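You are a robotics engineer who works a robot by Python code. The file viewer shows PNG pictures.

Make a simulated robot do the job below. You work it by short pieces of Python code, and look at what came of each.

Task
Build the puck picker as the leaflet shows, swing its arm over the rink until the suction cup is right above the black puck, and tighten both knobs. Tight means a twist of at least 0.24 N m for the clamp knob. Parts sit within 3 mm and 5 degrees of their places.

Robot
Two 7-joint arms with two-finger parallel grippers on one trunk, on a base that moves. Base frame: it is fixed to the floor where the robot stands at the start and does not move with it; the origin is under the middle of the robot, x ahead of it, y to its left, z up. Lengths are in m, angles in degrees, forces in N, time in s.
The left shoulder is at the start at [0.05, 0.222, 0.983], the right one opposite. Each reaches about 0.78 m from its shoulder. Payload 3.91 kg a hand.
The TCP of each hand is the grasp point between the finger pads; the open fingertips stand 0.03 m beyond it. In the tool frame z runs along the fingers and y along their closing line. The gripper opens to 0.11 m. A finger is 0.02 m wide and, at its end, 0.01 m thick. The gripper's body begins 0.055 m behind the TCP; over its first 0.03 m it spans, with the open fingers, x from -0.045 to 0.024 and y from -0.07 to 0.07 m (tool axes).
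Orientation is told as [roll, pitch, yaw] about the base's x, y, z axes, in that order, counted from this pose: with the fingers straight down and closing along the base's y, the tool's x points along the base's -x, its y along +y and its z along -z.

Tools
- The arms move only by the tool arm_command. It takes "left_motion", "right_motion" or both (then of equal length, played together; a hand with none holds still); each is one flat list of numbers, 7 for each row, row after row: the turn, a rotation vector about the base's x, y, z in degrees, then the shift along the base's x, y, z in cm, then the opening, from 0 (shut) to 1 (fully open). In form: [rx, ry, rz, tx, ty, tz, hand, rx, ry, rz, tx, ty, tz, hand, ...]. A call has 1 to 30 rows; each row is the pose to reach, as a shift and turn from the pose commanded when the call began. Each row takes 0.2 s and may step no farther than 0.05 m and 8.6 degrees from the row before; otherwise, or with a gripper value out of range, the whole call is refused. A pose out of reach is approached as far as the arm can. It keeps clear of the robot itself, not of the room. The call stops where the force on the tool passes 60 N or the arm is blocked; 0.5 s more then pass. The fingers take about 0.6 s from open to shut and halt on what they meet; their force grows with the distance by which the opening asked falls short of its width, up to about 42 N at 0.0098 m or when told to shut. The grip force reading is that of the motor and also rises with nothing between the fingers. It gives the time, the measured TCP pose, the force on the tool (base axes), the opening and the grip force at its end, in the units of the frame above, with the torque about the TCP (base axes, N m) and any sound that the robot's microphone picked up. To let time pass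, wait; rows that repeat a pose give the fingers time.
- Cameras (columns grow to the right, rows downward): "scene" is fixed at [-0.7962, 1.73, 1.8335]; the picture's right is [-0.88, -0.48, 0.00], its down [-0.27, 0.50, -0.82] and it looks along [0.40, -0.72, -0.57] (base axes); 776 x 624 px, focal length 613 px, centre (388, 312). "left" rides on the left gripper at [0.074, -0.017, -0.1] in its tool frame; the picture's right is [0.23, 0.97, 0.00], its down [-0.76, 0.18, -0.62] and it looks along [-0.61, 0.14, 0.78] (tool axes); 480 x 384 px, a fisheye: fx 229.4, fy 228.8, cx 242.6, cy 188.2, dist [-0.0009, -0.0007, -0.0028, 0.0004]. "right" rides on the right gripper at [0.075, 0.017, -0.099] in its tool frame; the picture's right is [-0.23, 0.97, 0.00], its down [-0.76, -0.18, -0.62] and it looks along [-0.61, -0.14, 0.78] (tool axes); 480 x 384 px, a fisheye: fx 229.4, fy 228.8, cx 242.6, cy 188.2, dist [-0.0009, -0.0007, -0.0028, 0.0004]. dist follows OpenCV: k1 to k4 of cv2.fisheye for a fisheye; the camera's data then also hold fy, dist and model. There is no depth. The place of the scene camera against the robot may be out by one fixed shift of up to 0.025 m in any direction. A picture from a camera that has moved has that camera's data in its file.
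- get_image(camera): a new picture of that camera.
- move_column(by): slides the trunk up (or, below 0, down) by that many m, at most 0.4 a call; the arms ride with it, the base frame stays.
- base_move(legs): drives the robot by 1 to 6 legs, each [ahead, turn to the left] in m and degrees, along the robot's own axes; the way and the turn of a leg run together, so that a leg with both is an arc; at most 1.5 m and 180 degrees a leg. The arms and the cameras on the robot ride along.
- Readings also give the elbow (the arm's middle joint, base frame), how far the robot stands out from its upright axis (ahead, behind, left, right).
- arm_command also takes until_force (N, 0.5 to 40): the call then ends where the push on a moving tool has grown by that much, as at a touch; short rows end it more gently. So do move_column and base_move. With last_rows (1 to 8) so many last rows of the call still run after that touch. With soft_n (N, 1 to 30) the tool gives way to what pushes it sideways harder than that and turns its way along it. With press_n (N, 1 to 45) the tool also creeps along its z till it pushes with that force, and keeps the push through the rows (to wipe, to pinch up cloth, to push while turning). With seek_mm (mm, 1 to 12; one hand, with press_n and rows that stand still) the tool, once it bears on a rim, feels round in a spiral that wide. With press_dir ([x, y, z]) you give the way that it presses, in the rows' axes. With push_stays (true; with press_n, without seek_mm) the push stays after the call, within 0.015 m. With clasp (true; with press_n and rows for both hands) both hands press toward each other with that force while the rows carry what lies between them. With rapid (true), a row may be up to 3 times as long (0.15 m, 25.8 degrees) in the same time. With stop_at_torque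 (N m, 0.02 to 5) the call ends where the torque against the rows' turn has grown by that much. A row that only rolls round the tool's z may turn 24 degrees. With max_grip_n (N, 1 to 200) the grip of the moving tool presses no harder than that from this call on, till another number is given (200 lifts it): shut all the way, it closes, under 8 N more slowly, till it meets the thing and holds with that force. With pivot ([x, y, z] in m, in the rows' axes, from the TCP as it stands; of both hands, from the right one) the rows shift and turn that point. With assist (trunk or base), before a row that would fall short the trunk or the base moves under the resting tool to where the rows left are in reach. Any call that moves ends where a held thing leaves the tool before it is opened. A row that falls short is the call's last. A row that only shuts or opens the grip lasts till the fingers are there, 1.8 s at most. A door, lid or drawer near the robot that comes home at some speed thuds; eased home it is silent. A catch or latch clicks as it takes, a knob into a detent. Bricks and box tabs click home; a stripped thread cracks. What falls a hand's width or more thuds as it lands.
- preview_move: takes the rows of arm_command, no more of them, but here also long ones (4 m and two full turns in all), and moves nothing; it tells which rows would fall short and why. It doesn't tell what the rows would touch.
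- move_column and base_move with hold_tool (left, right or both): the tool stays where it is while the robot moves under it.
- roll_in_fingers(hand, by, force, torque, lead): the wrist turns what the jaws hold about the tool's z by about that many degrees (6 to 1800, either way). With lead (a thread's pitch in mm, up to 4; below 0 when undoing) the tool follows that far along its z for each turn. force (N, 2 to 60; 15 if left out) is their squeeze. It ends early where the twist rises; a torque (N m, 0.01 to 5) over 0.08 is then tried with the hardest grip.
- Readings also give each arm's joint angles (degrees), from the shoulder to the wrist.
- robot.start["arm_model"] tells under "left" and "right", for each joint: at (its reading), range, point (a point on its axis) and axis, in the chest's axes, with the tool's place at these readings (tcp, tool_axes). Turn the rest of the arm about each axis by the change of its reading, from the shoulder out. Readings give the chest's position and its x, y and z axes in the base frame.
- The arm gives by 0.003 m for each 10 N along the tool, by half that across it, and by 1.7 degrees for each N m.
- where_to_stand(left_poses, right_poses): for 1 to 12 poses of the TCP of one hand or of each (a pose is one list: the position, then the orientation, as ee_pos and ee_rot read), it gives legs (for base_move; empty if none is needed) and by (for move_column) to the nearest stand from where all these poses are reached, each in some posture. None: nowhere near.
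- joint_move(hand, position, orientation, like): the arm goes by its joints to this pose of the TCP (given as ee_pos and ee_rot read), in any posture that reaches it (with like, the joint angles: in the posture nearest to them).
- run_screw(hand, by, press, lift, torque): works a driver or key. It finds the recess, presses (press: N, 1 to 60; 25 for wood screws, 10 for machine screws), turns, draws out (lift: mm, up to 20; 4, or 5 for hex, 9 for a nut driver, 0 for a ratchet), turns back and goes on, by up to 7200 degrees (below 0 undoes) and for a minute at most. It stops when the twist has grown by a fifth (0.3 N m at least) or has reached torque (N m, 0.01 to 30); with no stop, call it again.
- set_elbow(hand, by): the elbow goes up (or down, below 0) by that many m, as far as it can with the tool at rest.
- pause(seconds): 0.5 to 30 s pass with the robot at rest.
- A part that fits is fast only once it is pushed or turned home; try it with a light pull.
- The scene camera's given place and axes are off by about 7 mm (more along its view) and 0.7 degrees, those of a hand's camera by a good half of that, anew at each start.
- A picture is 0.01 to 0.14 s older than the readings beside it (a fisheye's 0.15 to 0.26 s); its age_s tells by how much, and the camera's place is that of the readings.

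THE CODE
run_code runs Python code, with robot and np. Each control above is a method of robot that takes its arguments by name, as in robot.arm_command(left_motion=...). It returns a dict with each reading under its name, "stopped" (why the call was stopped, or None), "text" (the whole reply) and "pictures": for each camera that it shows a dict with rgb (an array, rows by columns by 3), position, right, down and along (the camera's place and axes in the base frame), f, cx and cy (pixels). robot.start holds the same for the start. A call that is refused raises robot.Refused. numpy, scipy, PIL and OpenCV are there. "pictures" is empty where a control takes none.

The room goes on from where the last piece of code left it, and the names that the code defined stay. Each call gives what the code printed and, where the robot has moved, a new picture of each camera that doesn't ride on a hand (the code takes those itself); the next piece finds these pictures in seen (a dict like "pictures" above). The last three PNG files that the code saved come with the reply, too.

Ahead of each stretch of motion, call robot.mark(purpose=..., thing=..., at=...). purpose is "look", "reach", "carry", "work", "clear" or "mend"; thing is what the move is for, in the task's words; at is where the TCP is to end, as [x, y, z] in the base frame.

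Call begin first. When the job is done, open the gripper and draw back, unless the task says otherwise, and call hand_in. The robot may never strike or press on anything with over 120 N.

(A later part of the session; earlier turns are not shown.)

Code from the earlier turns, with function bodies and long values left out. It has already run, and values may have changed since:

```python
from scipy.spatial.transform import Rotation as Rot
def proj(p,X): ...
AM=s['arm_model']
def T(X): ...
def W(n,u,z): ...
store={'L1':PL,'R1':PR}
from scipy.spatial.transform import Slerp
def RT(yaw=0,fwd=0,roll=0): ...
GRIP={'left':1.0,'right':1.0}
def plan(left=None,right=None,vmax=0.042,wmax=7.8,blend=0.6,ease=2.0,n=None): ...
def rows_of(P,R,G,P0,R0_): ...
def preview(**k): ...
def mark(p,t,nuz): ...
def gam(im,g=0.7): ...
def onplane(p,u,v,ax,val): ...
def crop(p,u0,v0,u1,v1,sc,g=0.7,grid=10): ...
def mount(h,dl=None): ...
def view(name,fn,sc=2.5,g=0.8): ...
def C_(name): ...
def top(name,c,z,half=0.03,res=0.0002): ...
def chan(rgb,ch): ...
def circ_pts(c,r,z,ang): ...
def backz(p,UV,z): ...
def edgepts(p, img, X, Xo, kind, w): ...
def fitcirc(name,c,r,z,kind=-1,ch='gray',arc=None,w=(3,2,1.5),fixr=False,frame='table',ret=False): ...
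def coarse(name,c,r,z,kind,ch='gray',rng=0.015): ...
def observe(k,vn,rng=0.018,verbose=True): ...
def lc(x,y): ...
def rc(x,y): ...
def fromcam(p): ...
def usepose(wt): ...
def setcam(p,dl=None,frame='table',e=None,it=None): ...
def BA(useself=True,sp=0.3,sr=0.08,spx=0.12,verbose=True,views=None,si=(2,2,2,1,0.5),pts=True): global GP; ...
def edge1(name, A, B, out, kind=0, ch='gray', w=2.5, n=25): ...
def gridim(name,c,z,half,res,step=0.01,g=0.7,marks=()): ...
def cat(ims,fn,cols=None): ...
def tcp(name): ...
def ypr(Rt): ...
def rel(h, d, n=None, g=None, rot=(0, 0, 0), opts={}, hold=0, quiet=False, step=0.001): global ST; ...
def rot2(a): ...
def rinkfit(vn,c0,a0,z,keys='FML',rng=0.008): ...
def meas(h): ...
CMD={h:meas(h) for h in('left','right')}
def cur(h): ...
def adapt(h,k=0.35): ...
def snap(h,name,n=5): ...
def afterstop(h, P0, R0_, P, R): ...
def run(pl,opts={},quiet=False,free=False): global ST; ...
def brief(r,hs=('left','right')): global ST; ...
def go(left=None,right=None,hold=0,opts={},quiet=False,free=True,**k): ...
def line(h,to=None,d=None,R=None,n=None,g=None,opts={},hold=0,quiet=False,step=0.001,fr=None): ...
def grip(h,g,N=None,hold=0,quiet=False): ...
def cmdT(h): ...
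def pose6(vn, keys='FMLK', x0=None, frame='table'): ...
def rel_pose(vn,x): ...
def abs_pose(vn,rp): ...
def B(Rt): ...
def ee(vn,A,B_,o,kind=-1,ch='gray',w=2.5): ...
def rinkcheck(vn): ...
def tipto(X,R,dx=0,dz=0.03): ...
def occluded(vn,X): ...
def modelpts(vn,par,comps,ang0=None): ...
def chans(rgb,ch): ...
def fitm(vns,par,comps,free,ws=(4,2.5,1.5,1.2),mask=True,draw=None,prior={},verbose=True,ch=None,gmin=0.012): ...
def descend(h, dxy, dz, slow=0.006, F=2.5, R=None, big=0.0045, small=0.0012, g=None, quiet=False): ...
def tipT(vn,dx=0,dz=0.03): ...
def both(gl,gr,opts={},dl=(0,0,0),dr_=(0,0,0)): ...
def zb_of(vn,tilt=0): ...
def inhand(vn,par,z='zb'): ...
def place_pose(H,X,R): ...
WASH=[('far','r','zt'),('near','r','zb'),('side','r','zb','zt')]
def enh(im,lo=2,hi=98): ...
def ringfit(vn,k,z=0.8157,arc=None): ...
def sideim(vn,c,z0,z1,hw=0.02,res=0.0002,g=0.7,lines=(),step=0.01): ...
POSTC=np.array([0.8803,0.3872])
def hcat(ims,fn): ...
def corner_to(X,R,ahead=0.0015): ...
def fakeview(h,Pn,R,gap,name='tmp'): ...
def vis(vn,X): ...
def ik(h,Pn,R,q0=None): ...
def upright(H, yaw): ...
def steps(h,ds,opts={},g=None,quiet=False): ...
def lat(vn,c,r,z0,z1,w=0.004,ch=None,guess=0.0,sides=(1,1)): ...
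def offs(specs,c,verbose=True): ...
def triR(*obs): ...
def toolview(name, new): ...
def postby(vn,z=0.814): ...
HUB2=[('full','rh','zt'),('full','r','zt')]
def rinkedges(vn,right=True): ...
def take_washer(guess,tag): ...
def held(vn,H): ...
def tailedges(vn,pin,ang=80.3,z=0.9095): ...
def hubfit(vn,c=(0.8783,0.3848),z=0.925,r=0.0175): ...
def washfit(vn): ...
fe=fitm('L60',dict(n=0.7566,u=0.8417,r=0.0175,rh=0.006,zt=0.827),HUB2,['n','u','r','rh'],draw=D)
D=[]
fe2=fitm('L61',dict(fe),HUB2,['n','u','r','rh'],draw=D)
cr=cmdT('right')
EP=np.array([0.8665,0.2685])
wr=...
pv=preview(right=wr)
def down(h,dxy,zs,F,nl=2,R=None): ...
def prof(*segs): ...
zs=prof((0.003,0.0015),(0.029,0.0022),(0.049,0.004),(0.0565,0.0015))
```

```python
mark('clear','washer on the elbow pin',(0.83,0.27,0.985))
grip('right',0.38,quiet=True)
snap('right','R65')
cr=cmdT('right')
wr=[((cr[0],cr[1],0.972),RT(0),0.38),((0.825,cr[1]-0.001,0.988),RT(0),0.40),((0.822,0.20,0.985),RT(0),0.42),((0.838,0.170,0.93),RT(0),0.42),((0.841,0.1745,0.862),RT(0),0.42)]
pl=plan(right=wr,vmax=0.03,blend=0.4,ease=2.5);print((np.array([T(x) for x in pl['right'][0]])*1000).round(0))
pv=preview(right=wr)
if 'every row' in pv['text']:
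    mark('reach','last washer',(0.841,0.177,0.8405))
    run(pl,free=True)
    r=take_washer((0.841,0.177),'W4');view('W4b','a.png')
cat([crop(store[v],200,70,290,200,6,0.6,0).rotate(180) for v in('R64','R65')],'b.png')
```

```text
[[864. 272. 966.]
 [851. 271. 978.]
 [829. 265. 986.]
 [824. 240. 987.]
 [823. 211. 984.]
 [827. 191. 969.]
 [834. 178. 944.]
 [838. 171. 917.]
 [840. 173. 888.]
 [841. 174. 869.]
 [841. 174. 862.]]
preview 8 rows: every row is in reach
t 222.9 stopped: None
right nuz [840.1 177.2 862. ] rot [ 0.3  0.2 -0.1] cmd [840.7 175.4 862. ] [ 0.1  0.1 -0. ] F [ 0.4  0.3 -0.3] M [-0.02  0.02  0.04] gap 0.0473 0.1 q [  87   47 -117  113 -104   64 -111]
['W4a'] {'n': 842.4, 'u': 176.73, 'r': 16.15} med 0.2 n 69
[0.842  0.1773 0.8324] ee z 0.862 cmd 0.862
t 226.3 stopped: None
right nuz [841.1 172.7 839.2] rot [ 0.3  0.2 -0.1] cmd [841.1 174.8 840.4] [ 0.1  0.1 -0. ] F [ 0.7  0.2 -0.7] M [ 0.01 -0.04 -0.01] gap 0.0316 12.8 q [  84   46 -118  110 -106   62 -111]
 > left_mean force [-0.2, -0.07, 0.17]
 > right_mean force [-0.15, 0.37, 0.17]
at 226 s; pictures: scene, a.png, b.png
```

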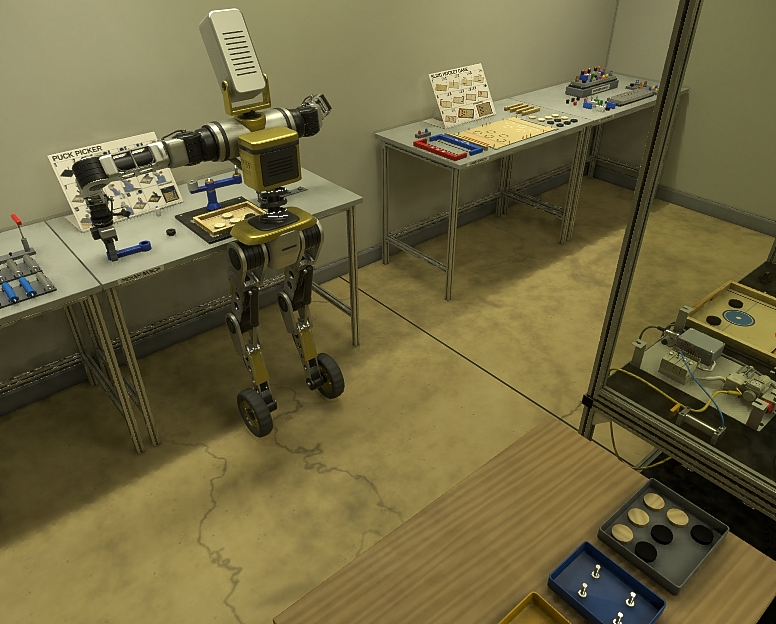

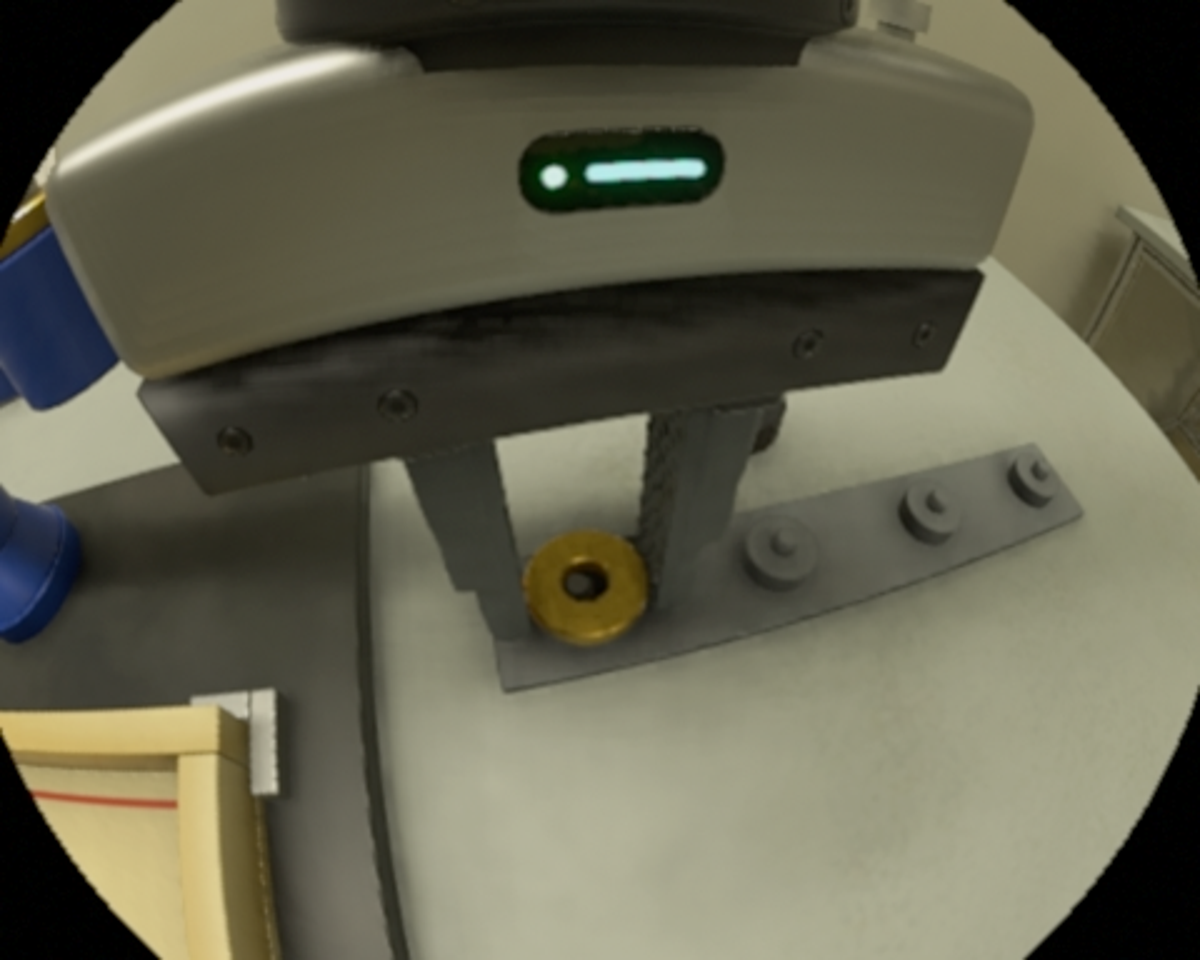

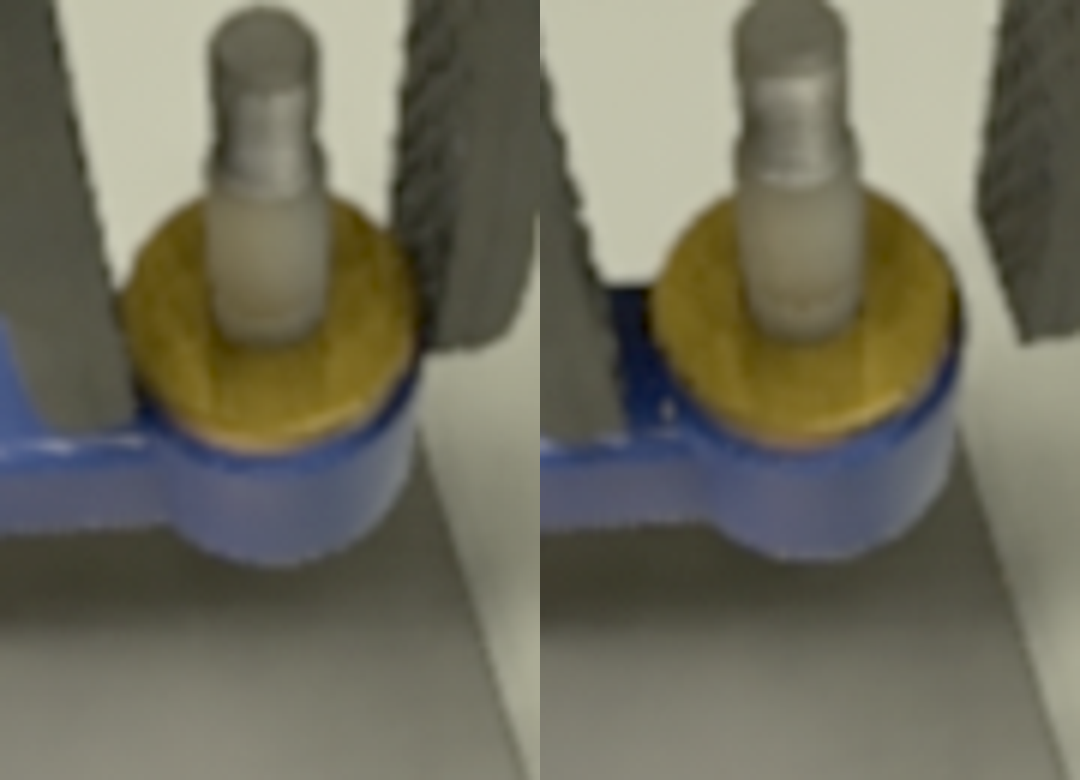

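```python
D=[];fe2=fitm('L61',dict(fe2,zt=0.8273,zb=0.7993,r=0.0175,rh=0.006),HUB2,['n','u','r','rh'],draw=D,ws=(3,2,1.5))
HL=inhand('L61',fe2);HL=(HL[0],np.array([0,0,-1.]))
EP=np.array([0.866,0.2725])
Rf=RT(-23);A=place_pose(HL,[*EP,0.988],Rf);print(A)
cl=cmdT('left');cr=cmdT('right')
wl=[((cl[0],cl[1],0.87),RT(85),0),((0.76,0.82,0.95),RT(80),0),((0.80,0.62,1.03),RT(42),0),((0.855,0.34,1.04),RT(-13),0),(A,Rf,0)]
wr=[((cr[0],cr[1],0.865),RT(0),0),((cr[0],cr[1]-0.02,0.90),RT(3),0),((0.85,0.105,0.96),RT(25,18),0),((0.855,0.092,0.995),RT(40,30),0)]
fakeview('right',(0.855,0.092,0.995),RT(40,30),0.031);X=np.array([[*EP,z] for z in(0.93,0.96,0.98,1.0,1.015)]);print(vis('tmp',X),proj(C_('tmp'),X),C_('tmp')['position'])
pv=preview(left=wl,right=wr)
if 'every row' in pv['text']:
    mark('carry','forearm onto the elbow pin',place_pose(HL,[*EP,0.932],Rf))
    go(left=wl,right=wr,vmax=0.036,blend=0.5,ease=2.5)
    snap('left','L62');snap('right','R66');view('L62','a.png');view('R66','b.png')
```

```text
['L61'] {'n': 754.51, 'u': 840.45, 'r': 17.17, 'rh': 5.81} med 0.18 n 79
in hand [ 1.97 -0.47 29.95] axis [ 0.0017 -0.0014 -1.    ]
[0.868  0.2722 1.018 ]
[ True  True  True False False] [[363.4214 147.4046]
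 [371.5278 169.419 ]
 [376.7775 185.1578]
 [381.7976 201.64  ]
 [385.3555 214.4105]] [0.7587 0.0293 1.0503]
preview 19 rows: right hand would fall short: row 18, 19 (row 18: joint 7 at its end (1 is at the shoulder); short by 0.003 m and 1.0 degrees; another posture of the arm reaches the last pose; with assist the robot looks for a place from which the rows are in reach)
at 226 s; pictures: scene
```

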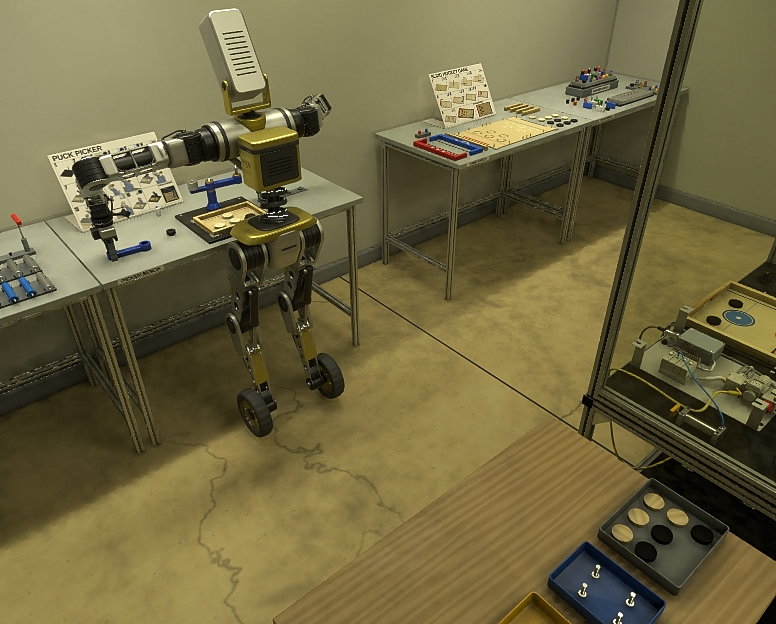

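```python
print(AM['right']['range'])
X=np.array([[*EP,z] for z in(0.93,0.96,0.98,1.0,1.015)])
for P in[(0.855,0.092,0.995),(0.87,0.10,1.0),(0.89,0.11,1.0),(0.87,0.10,1.02),(0.84,0.11,1.02)]:
  for y,t in[(30,30),(25,35),(20,30),(10,30),(25,20)]:
    fakeview('right',P,RT(y,t),0.031);print(P,y,t,vis('tmp',X).astype(int),proj(C_('tmp'),X)[2].round(0),C_('tmp')['position'].round(3),ik('right',P,RT(y,t)))
```

```text
[[-66.0, 170.0], [-23.0, 147.0], [-147.0, 147.0], [2.0, 144.0], [-164.0, 164.0], [-115.0, 115.0], [-172.0, 172.0]]
(0.855, 0.092, 0.995) 30 30 [1 1 1 0 0] [399. 174.] [0.749 0.047 1.05 ] (array([ 107.,   85., -118.,  131., -105.,   53., -160.]), np.float64(0.0))
(0.855, 0.092, 0.995) 25 35 [1 1 1 1 0] [408. 160.] [0.742 0.054 1.04 ] (array([ 105.,   88., -118.,  134., -115.,   49., -151.]), np.float64(0.0))
(0.855, 0.092, 0.995) 20 30 [1 1 1 1 1] [421. 160.] [0.743 0.066 1.05 ] (array([ 107.,   84., -118.,  134., -114.,   56., -144.]), np.float64(0.0))
(0.855, 0.092, 0.995) 10 30 [1 1 1 1 1] [443. 144.] [0.74  0.086 1.05 ] (array([ 107.,   81., -118.,  136., -120.,   60., -128.]), np.float64(0.0))
(0.855, 0.092, 0.995) 25 20 [1 1 0 0 0] [415. 181.] [0.756 0.061 1.069] (array([ 110.,   78., -118.,  128., -101.,   63., -153.]), np.float64(0.0))
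(0.87, 0.1, 1.0) 30 30 [1 1 1 1 0] [404. 162.] [0.764 0.055 1.055] (array([ 108.,   81., -118.,  129., -105.,   52., -159.]), np.float64(0.0))
(0.87, 0.1, 1.0) 25 35 [1 1 1 1 1] [413. 149.] [0.757 0.062 1.045] (array([ 106.,   84., -118.,  132., -114.,   49., -149.]), np.float64(0.0))
(0.87, 0.1, 1.0) 20 30 [1 1 1 1 1] [425. 148.] [0.758 0.074 1.055] (array([ 108.,   80., -118.,  131., -112.,   56., -142.]), np.float64(0.0))
(0.87, 0.1, 1.0) 10 30 [1 1 1 1 1] [445. 130.] [0.755 0.094 1.055] (array([ 108.,   77., -118.,  133., -118.,   60., -126.]), np.float64(0.0))
(0.87, 0.1, 1.0) 25 20 [1 1 1 1 1] [418. 168.] [0.771 0.069 1.074] (array([ 110.,   74., -118.,  125.,  -99.,   62., -152.]), np.float64(0.0))
(0.89, 0.11, 1.0) 30 30 [1 1 1 1 1] [415. 152.] [0.784 0.065 1.055] (array([ 108.,   76., -118.,  125., -104.,   51., -157.]), np.float64(0.0))
(0.89, 0.11, 1.0) 25 35 [1 1 1 1 1] [424. 139.] [0.777 0.072 1.045] (array([ 106.,   78., -118.,  129., -114.,   48., -146.]), np.float64(0.0))
(0.89, 0.11, 1.0) 20 30 [1 1 1 1 1] [434. 135.] [0.778 0.084 1.055] (array([ 108.,   75., -118.,  128., -112.,   54., -140.]), np.float64(0.0))
(0.89, 0.11, 1.0) 10 30 [1 1 1 1 0] [452. 116.] [0.775 0.104 1.055] (array([ 107.,   72., -118.,  129., -118.,   59., -125.]), np.float64(0.0))
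(0.89, 0.11, 1.0) 25 20 [1 1 1 1 1] [427. 154.] [0.791 0.079 1.074] (array([ 110.,   69., -118.,  121.,  -98.,   61., -151.]), np.float64(0.0))
(0.87, 0.1, 1.02) 30 30 [1 1 1 1 1] [397. 145.] [0.764 0.055 1.075] (array([ 113.,   82., -118.,  129., -101.,   55., -160.]), np.float64(0.0))
(0.87, 0.1, 1.02) 25 35 [1 1 1 1 1] [406. 131.] [0.757 0.062 1.065] (array([ 111.,   84., -118.,  133., -110.,   52., -151.]), np.float64(0.0))
(0.87, 0.1, 1.02) 20 30 [1 1 1 1 1] [417. 130.] [0.758 0.074 1.075] (array([ 112.,   80., -118.,  132., -108.,   58., -143.]), np.float64(0.0))
(0.87, 0.1, 1.02) 10 30 [1 1 1 1 1] [435. 111.] [0.755 0.094 1.075] (array([ 112.,   78., -118.,  134., -114.,   62., -128.]), np.float64(0.0))
(0.87, 0.1, 1.02) 25 20 [1 1 1 1 1] [410. 152.] [0.771 0.069 1.094] (array([ 114.,   74., -118.,  126.,  -96.,   65., -153.]), np.float64(0.0))
(0.84, 0.11, 1.02) 30 30 [1 1 1 1 0] [373. 158.] [0.734 0.065 1.075] (array([ 113.,   85., -118.,  136., -104.,   58., -156.]), np.float64(0.0))
(0.84, 0.11, 1.02) 25 35 [1 1 1 1 1] [381. 144.] [0.727 0.072 1.065] (array([ 111.,   88., -118.,  139., -113.,   54., -147.]), np.float64(0.0))
(0.84, 0.11, 1.02) 20 30 [1 1 1 1 1] [393. 145.] [0.728 0.084 1.075] (array([ 113.,   83., -118.,  139., -111.,   61., -140.]), np.float64(0.0))
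(0.84, 0.11, 1.02) 10 30 [1 1 1 1 1] [411. 130.] [0.725 0.104 1.075] (array([ 112.,   81., -118.,  140., -117.,   65., -124.]), np.float64(0.0))
(0.84, 0.11, 1.02) 25 20 [1 1 1 1 0] [386. 168.] [0.741 0.079 1.094] (array([ 115.,   77., -118.,  133.,  -98.,   67., -149.]), np.float64(0.0))
at 226 s; pictures: none, as the robot has not moved
```

```python
wr=[((cr[0],cr[1],0.865),RT(0),0),((cr[0],cr[1]-0.02,0.90),RT(3),0),((0.855,0.115,0.965),RT(16,15),0),((0.868,0.105,1.003),RT(24,22),0)]
pv=preview(left=wl,right=wr)
if 'every row' in pv['text']:
    mark('carry','forearm onto the elbow pin',place_pose(HL,[*EP,0.932],Rf))
    go(left=wl,right=wr,vmax=0.036,blend=0.5,ease=2.5)
    snap('left','L62');snap('right','R66');view('L62','a.png');view('R66','b.png')
```

```text
preview 19 rows: every row is in reach
t 231.2 stopped: None
left nuz [ 864.7  273.8 1018.1] rot [  0.1  -0.4 -23.1] cmd [ 866.8  272.7 1018. ] [  0.   -0.1 -23. ] F [-0.1 -0.8 -1.8] M [-0.01 -0.08  0.02] gap 0.0338 42.0 q [  92   -3  -92   81  -88   88 -119]
right nuz [ 868.4  105.1 1003.9] rot [  0.  -22.1  24. ] cmd [ 868.2  105.  1003.3] [  0. -22.  24.] F [-0.4 -0.8  0.5] M [ 0.02  0.02 -0.02] gap 0.0316 12.2 q [ 104   75 -111  127 -103   62 -149]
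at 231 s; pictures: scene, a.png, b.png
```

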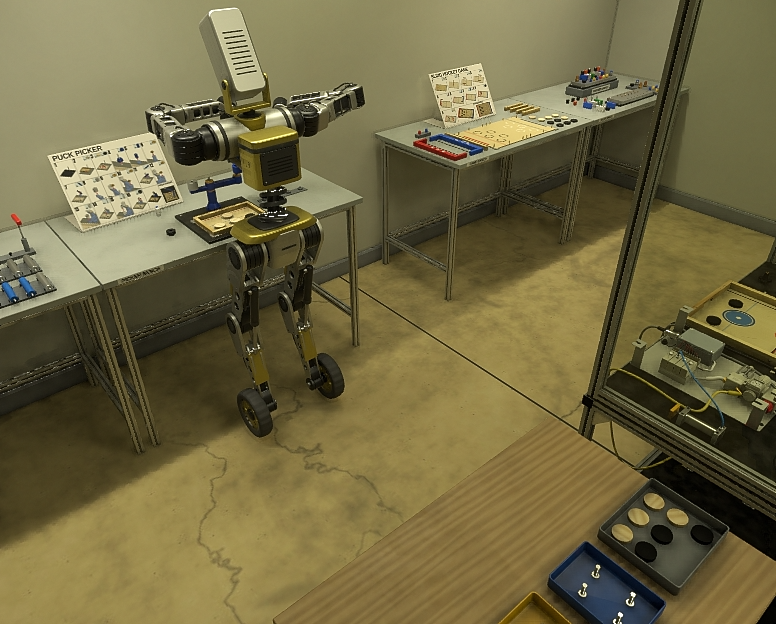

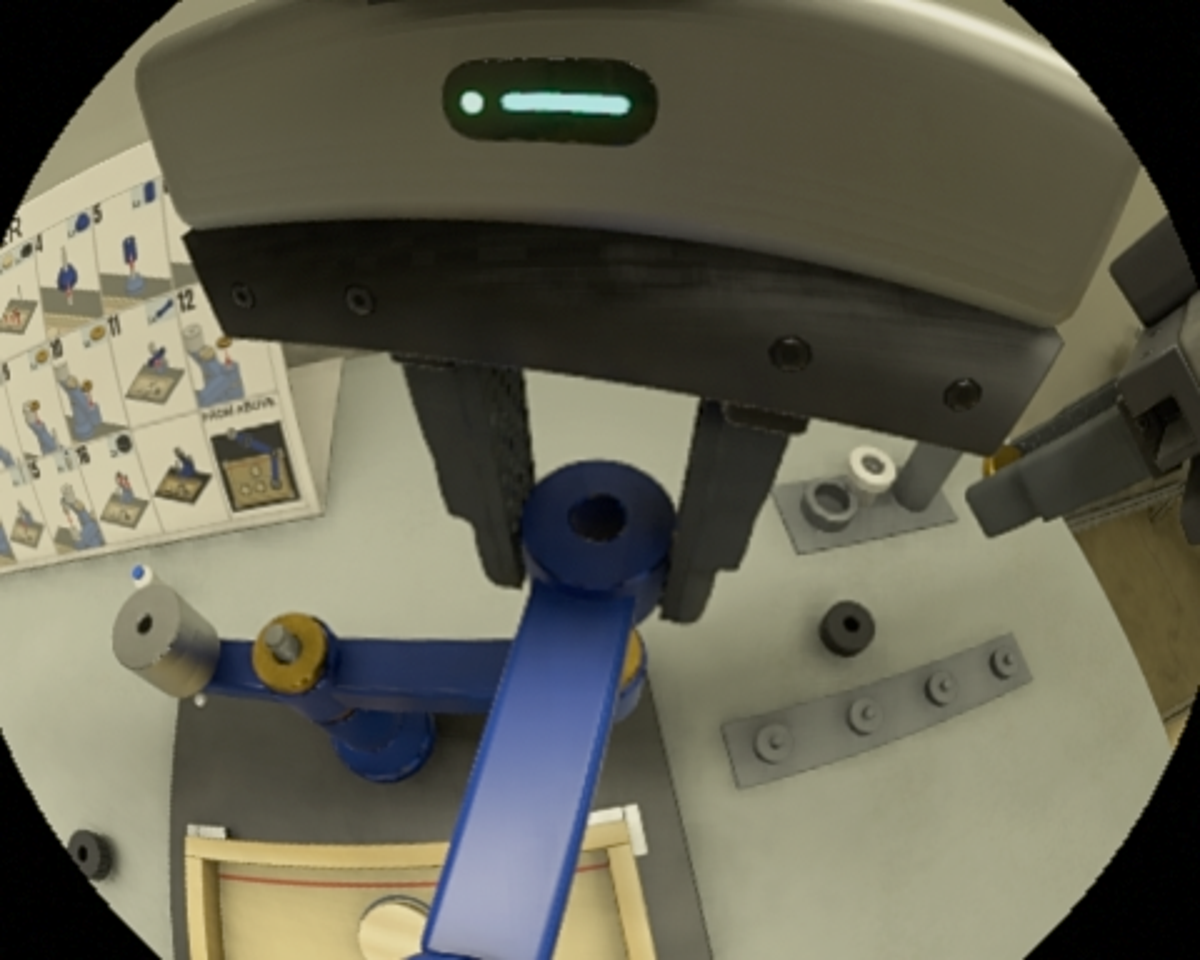

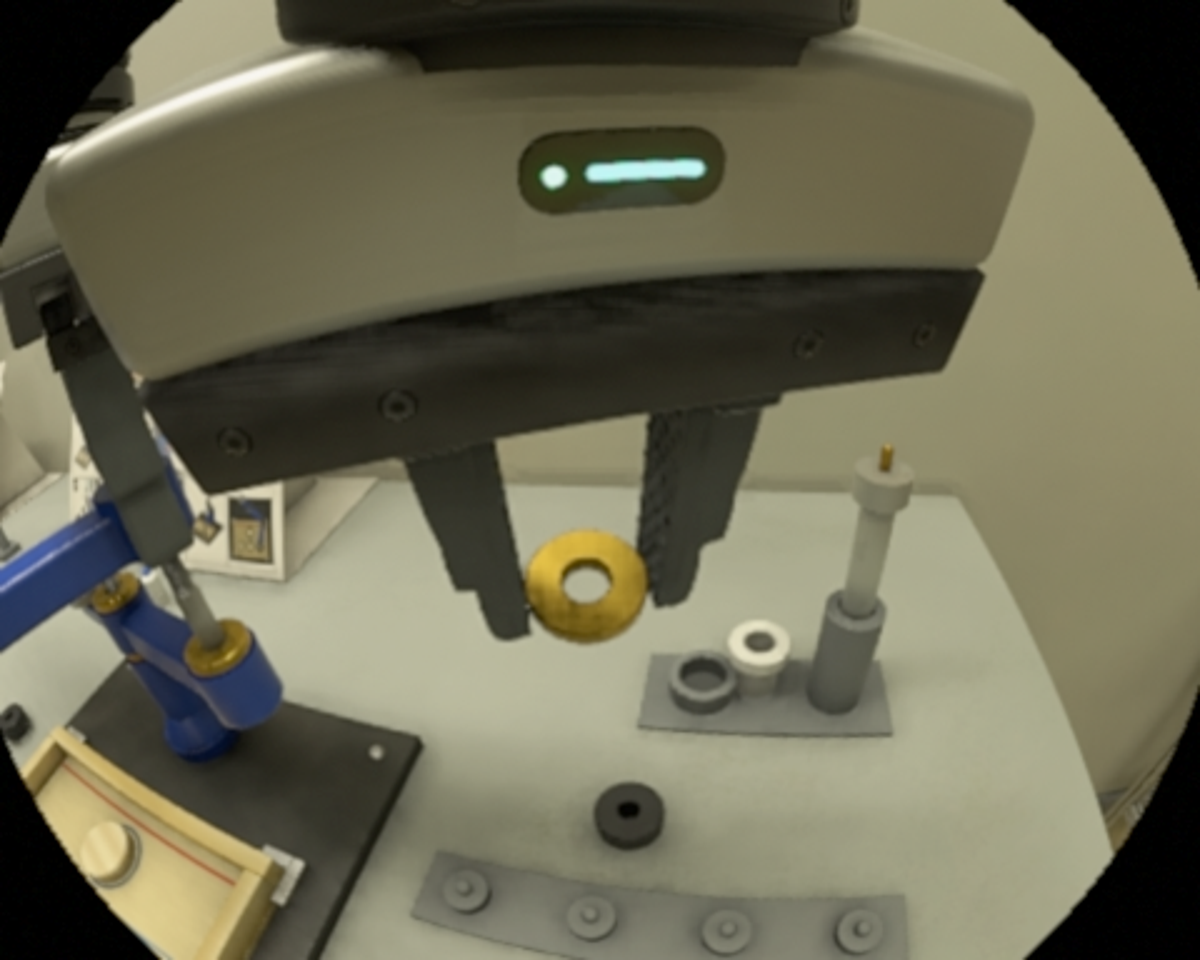

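```python
print(held('L62',HL),ypr('L62') if False else '')
fe3=fitm('L62',dict(fe2,n=0.864,u=0.274,zt=held('L62',HL)[2]+0.028),HUB2,['n','u','r'],ws=(3,2,1.5))
wp_=fitm('L62',dict(n=0.881,u=0.387,r=0.016,zt=0.932,zb=0.9285),WASH,['n','u','r'],ch='yel',ws=(4,2,1.5))
cat([sideim('R66',EP,0.89,1.04,0.03,0.00015,lines=(-0.006,0.006,-0.018,0.018)),gridim('L62',(0.872,0.32),0.928,(0.09,0.04),0.00018,0.005,marks=[(*EP,0.018),(*EP,0.016)])],'a.png')
gridim('R66',EP,0.932,0.03,0.0001,0.005,marks=[(*EP,0.016)]).save('b.png')
```

```text
[0.8642 0.2731 0.9869] 
['L62'] {'n': 864.51, 'u': 273.04, 'r': 16.67} med 0.23 n 73
['L62'] {'n': 880.62, 'u': 386.7, 'r': 15.9} med 0.19 n 59
at 231 s; pictures: a.png, b.png
```

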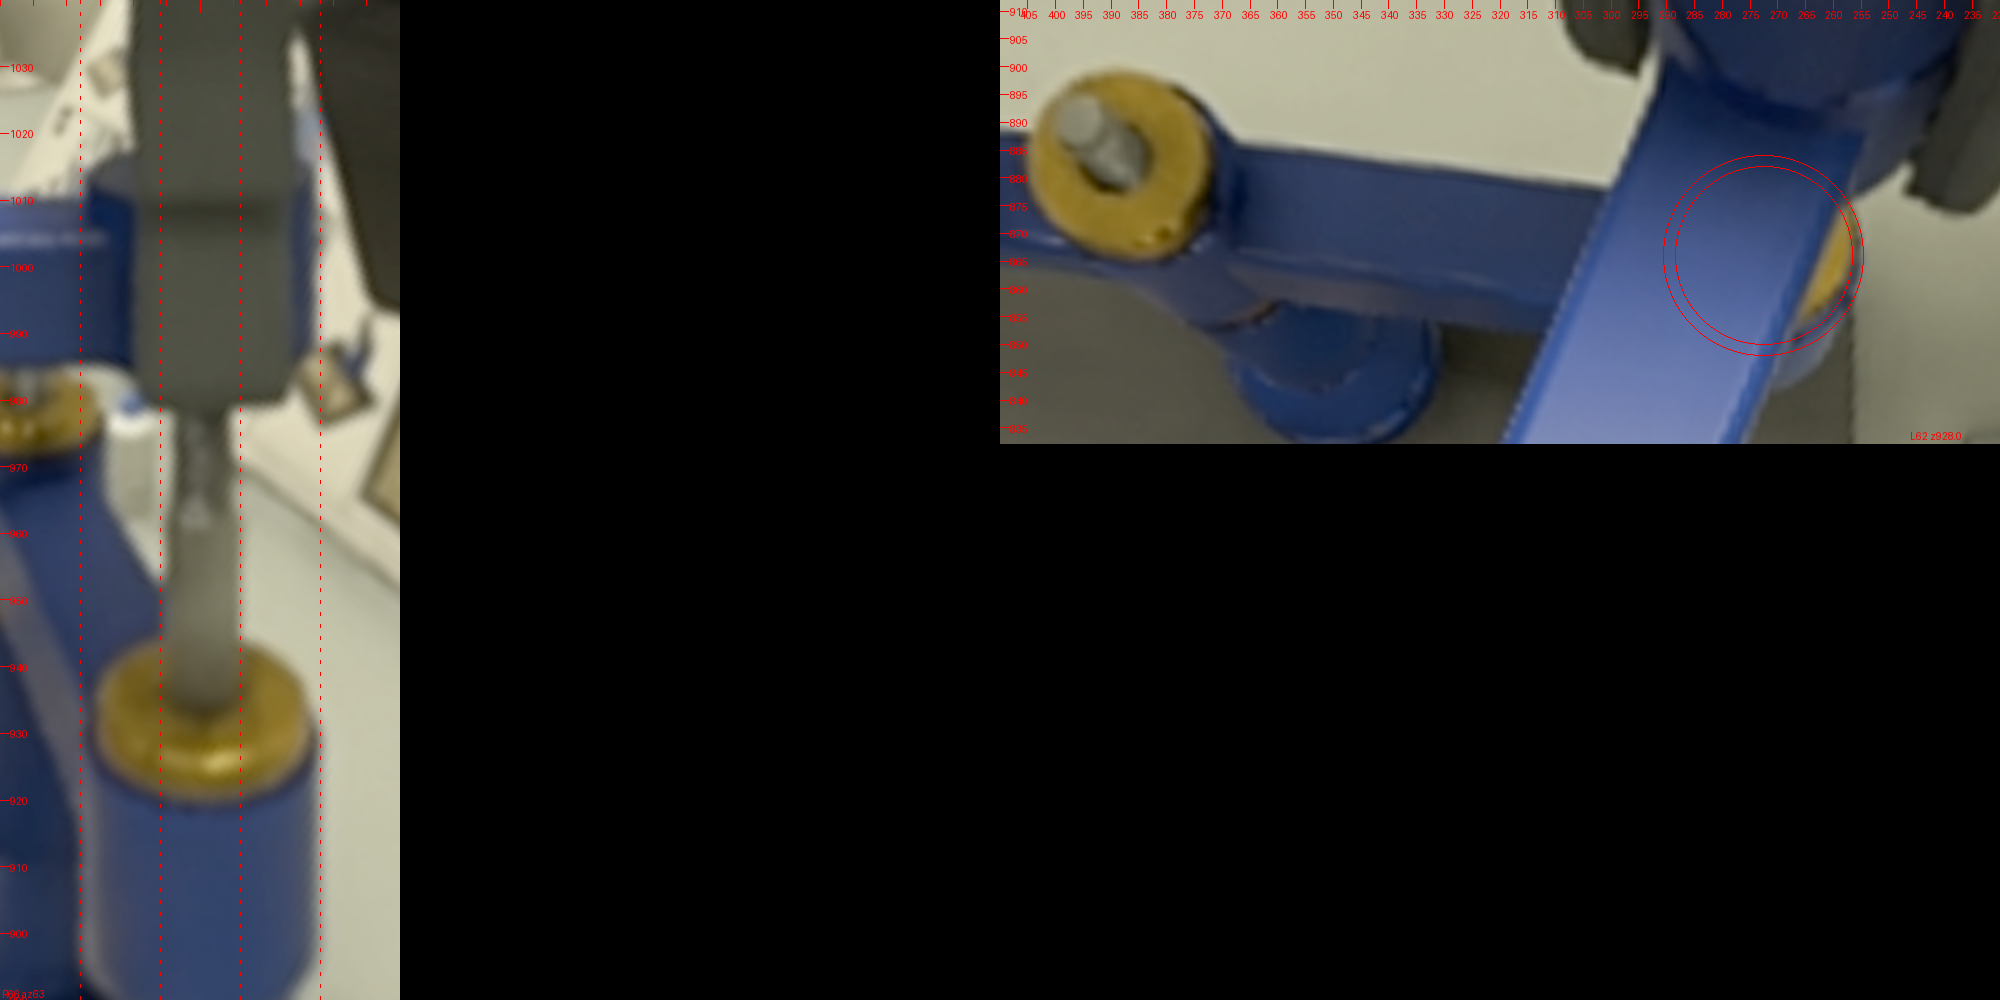

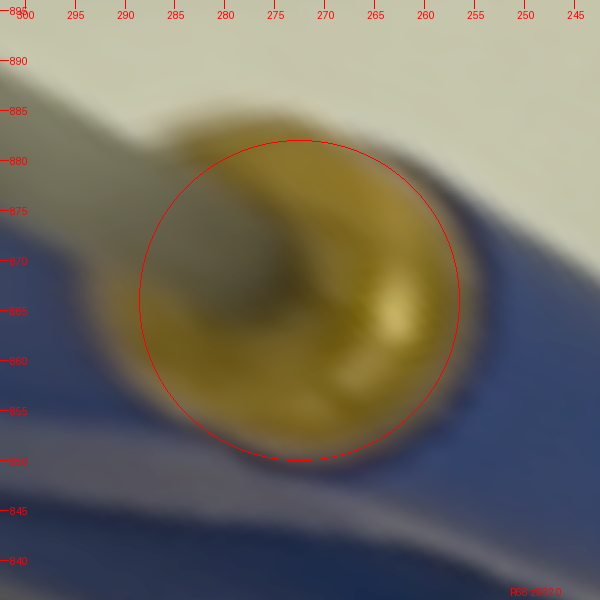

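```python
zs=prof((0.004,0.002),(0.032,0.0022),(0.050,0.0036),(0.0575,0.0015));print(len(zs))
r=down('left',(0.0007,-0.0003),zs,6)
snap('left','L63');snap('right','R67');print(held('L63',HL))
cat([sideim('R67',EP,0.89,1.04,0.03,0.00015,lines=(-0.006,0.006,-0.018,0.018))],'a.png');view('L63','b.png')
```

```text
25
t 236.5 stopped: None
left nuz [865.9 272.4 963.7] rot [  0.3  -0.1 -23.1] cmd [867.5 272.4 960.5] [  0.   -0.1 -23. ] F [-0.3 -1.6  3.5] M [ 0.08 -0.04 -0.03] gap 0.0338 41.9 q [  87   -4  -97   79  -92   83 -120]
[0.864  0.2729 0.933 ]
at 236 s; pictures: scene, a.png, b.png
```

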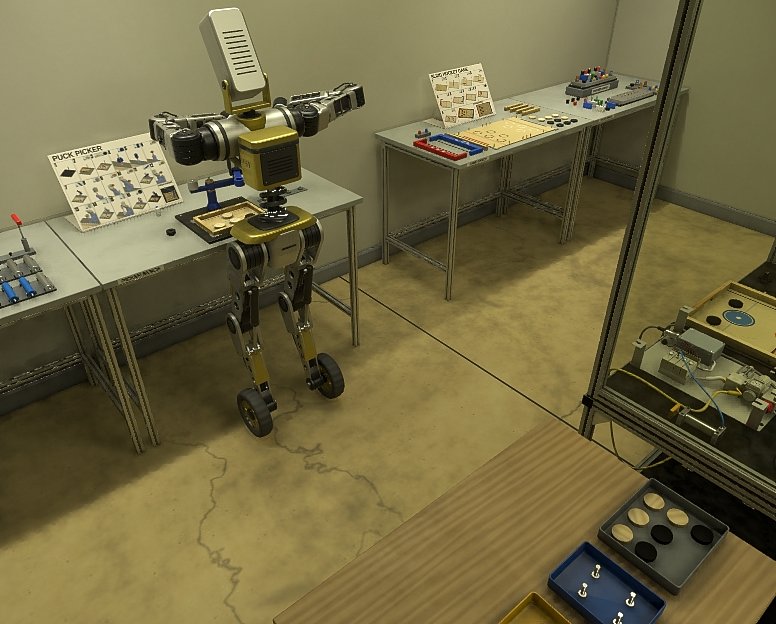

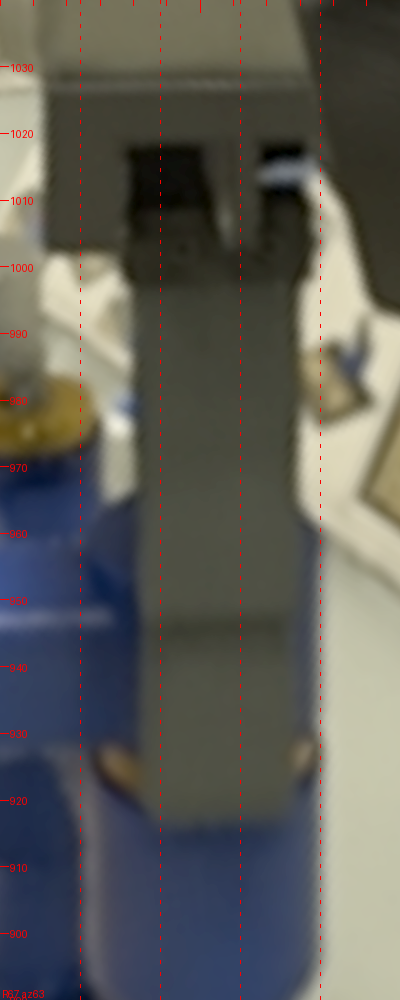

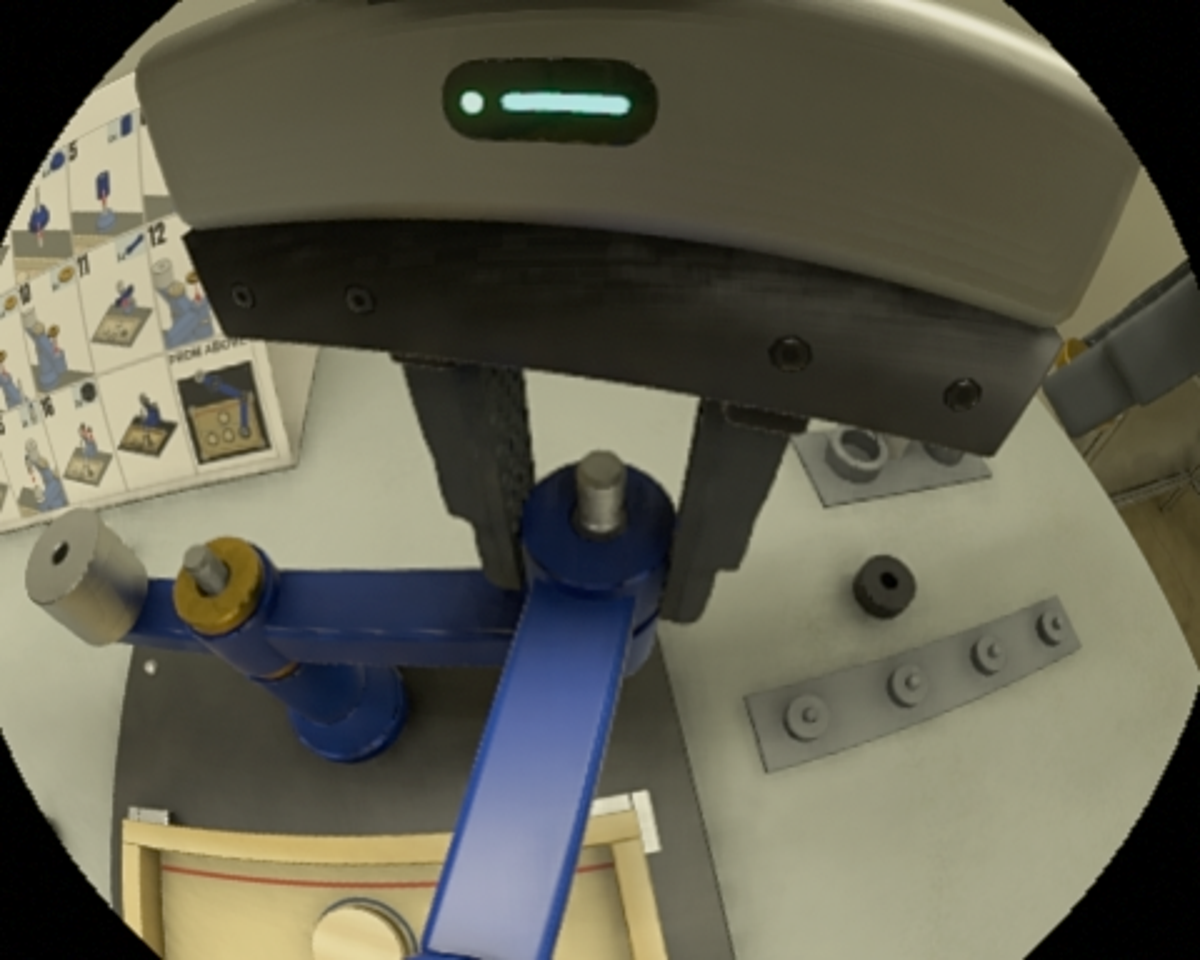

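```python
def plan2(left,right,dl=0,dr=0,kl={},kr={}):
    K=dict(vmax=0.036,blend=0.5,ease=2.5)
    pl={'left':plan(left=left,**{**K,**kl})['left'],'right':plan(right=right,**{**K,**kr})['right']}
    n=max(len(pl['left'][0])+dl,len(pl['right'][0])+dr)
    for h,d in(('left',dl),('right',dr)):
        P,R,G=pl[h];e=n-d-len(P)
        pl[h]=(np.concatenate([np.repeat(CMD[h][0][None],d,0),P,np.repeat(P[-1:],e,0)]),np.concatenate([np.repeat(CMD[h][1][None],d,0),R,np.repeat(R[-1:],e,0)]),np.r_[[GRIP[h]]*d,G,[G[-1]]*e])
    return pl
def pvw(pl,show=True):
    args={}
    for h,(P,R,G) in pl.items():
        idx=np.unique(np.linspace(0,len(P)-1,min(30,len(P))).round().astype(int));args[h+'_motion']=rows_of(P[idx],R[idx],G[idx],*cur(h))
    r=robot.preview_move(**args);print('preview',len(P),'rows:',r['text'])
    if show: print(np.hstack([(np.array([T(x) for x in pl[h][0]])*1000).round(0) for h in pl]).astype(int))
    return 'every row' in r['text']
mark('clear','forearm',(0.866,0.272,1.025))
line('left',d=(0,0,0.001),n=1,g=0.46,quiet=True);grip('left',0.46,quiet=True)
snap('left','L64');view('L64','c.png')
cl=cmdT('left');CAP=np.array([0.992,0.575])
wl=[((cl[0],cl[1],1.005),RT(-23),0.46),((cl[0]+0.003,cl[1]+0.012,1.04),RT(-22),0.46),((0.93,0.47,1.03),RT(-3),0.40),((0.985,0.57,0.95),RT(9),0.36),((*CAP,0.879),RT(10),0.36)]
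wr=[((0.866,0.20,1.035),RT(8,6),0),((0.8655,0.262,1.032),RT(0),0),((0.8655,0.2725,1.018),RT(0),0)]
pl=plan2(wl,wr,dr=5)
if pvw(pl):
    mark('carry','last washer onto the elbow pin',(0.8655,0.2725,0.99))
    run(pl,free=True)
    snap('left','L65');snap('right','R68');view('L65','a.png');view('R68','b.png')
```

```text
preview 16 rows: every row is in reach
[[ 868  273  973  868  105 1003]
 [ 868  274  998  868  105 1003]
 [ 871  284 1028  868  105 1003]
 [ 878  309 1038  868  105 1003]
 [ 889  342 1037  868  105 1003]
 [ 900  375 1035  868  114 1006]
 [ 910  409 1033  867  134 1013]
 [ 921  442 1031  867  163 1023]
 [ 933  473 1024  866  191 1031]
 [ 946  499 1007  866  221 1034]
 [ 960  524  987  866  251 1030]
 [ 973  549  967  866  267 1022]
 [ 984  567  942  865  272 1018]
 [ 989  573  910  865  272 1018]
 [ 991  574  887  865  272 1018]
 [ 992  575  879  865  272 1018]]
t 241.1 stopped: None
left nuz [991.6 578.4 878.8] rot [-0.1  0.4  9.8] cmd [991.9 576.2 878.9] [-0.   0.1  9.9] F [-0.1  0.2 -0.3] M [-0.02  0.02  0.03] gap 0.0393 0.1 q [  78   34  -98   73  -95   73 -130]
right nuz [ 867.4  270.8 1017.1] rot [ 0.2 -0.2  0.1] cmd [ 866.2  271.9 1017.7] [ 0.1 -0.1  0. ] F [-0.3 -0.  -0.4] M [-0.01  0.02 -0.01] gap 0.0316 12.4 q [ 104   33 -106  110  -82   78 -106]
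at 241 s; pictures: scene, c.png, a.png, b.png
```

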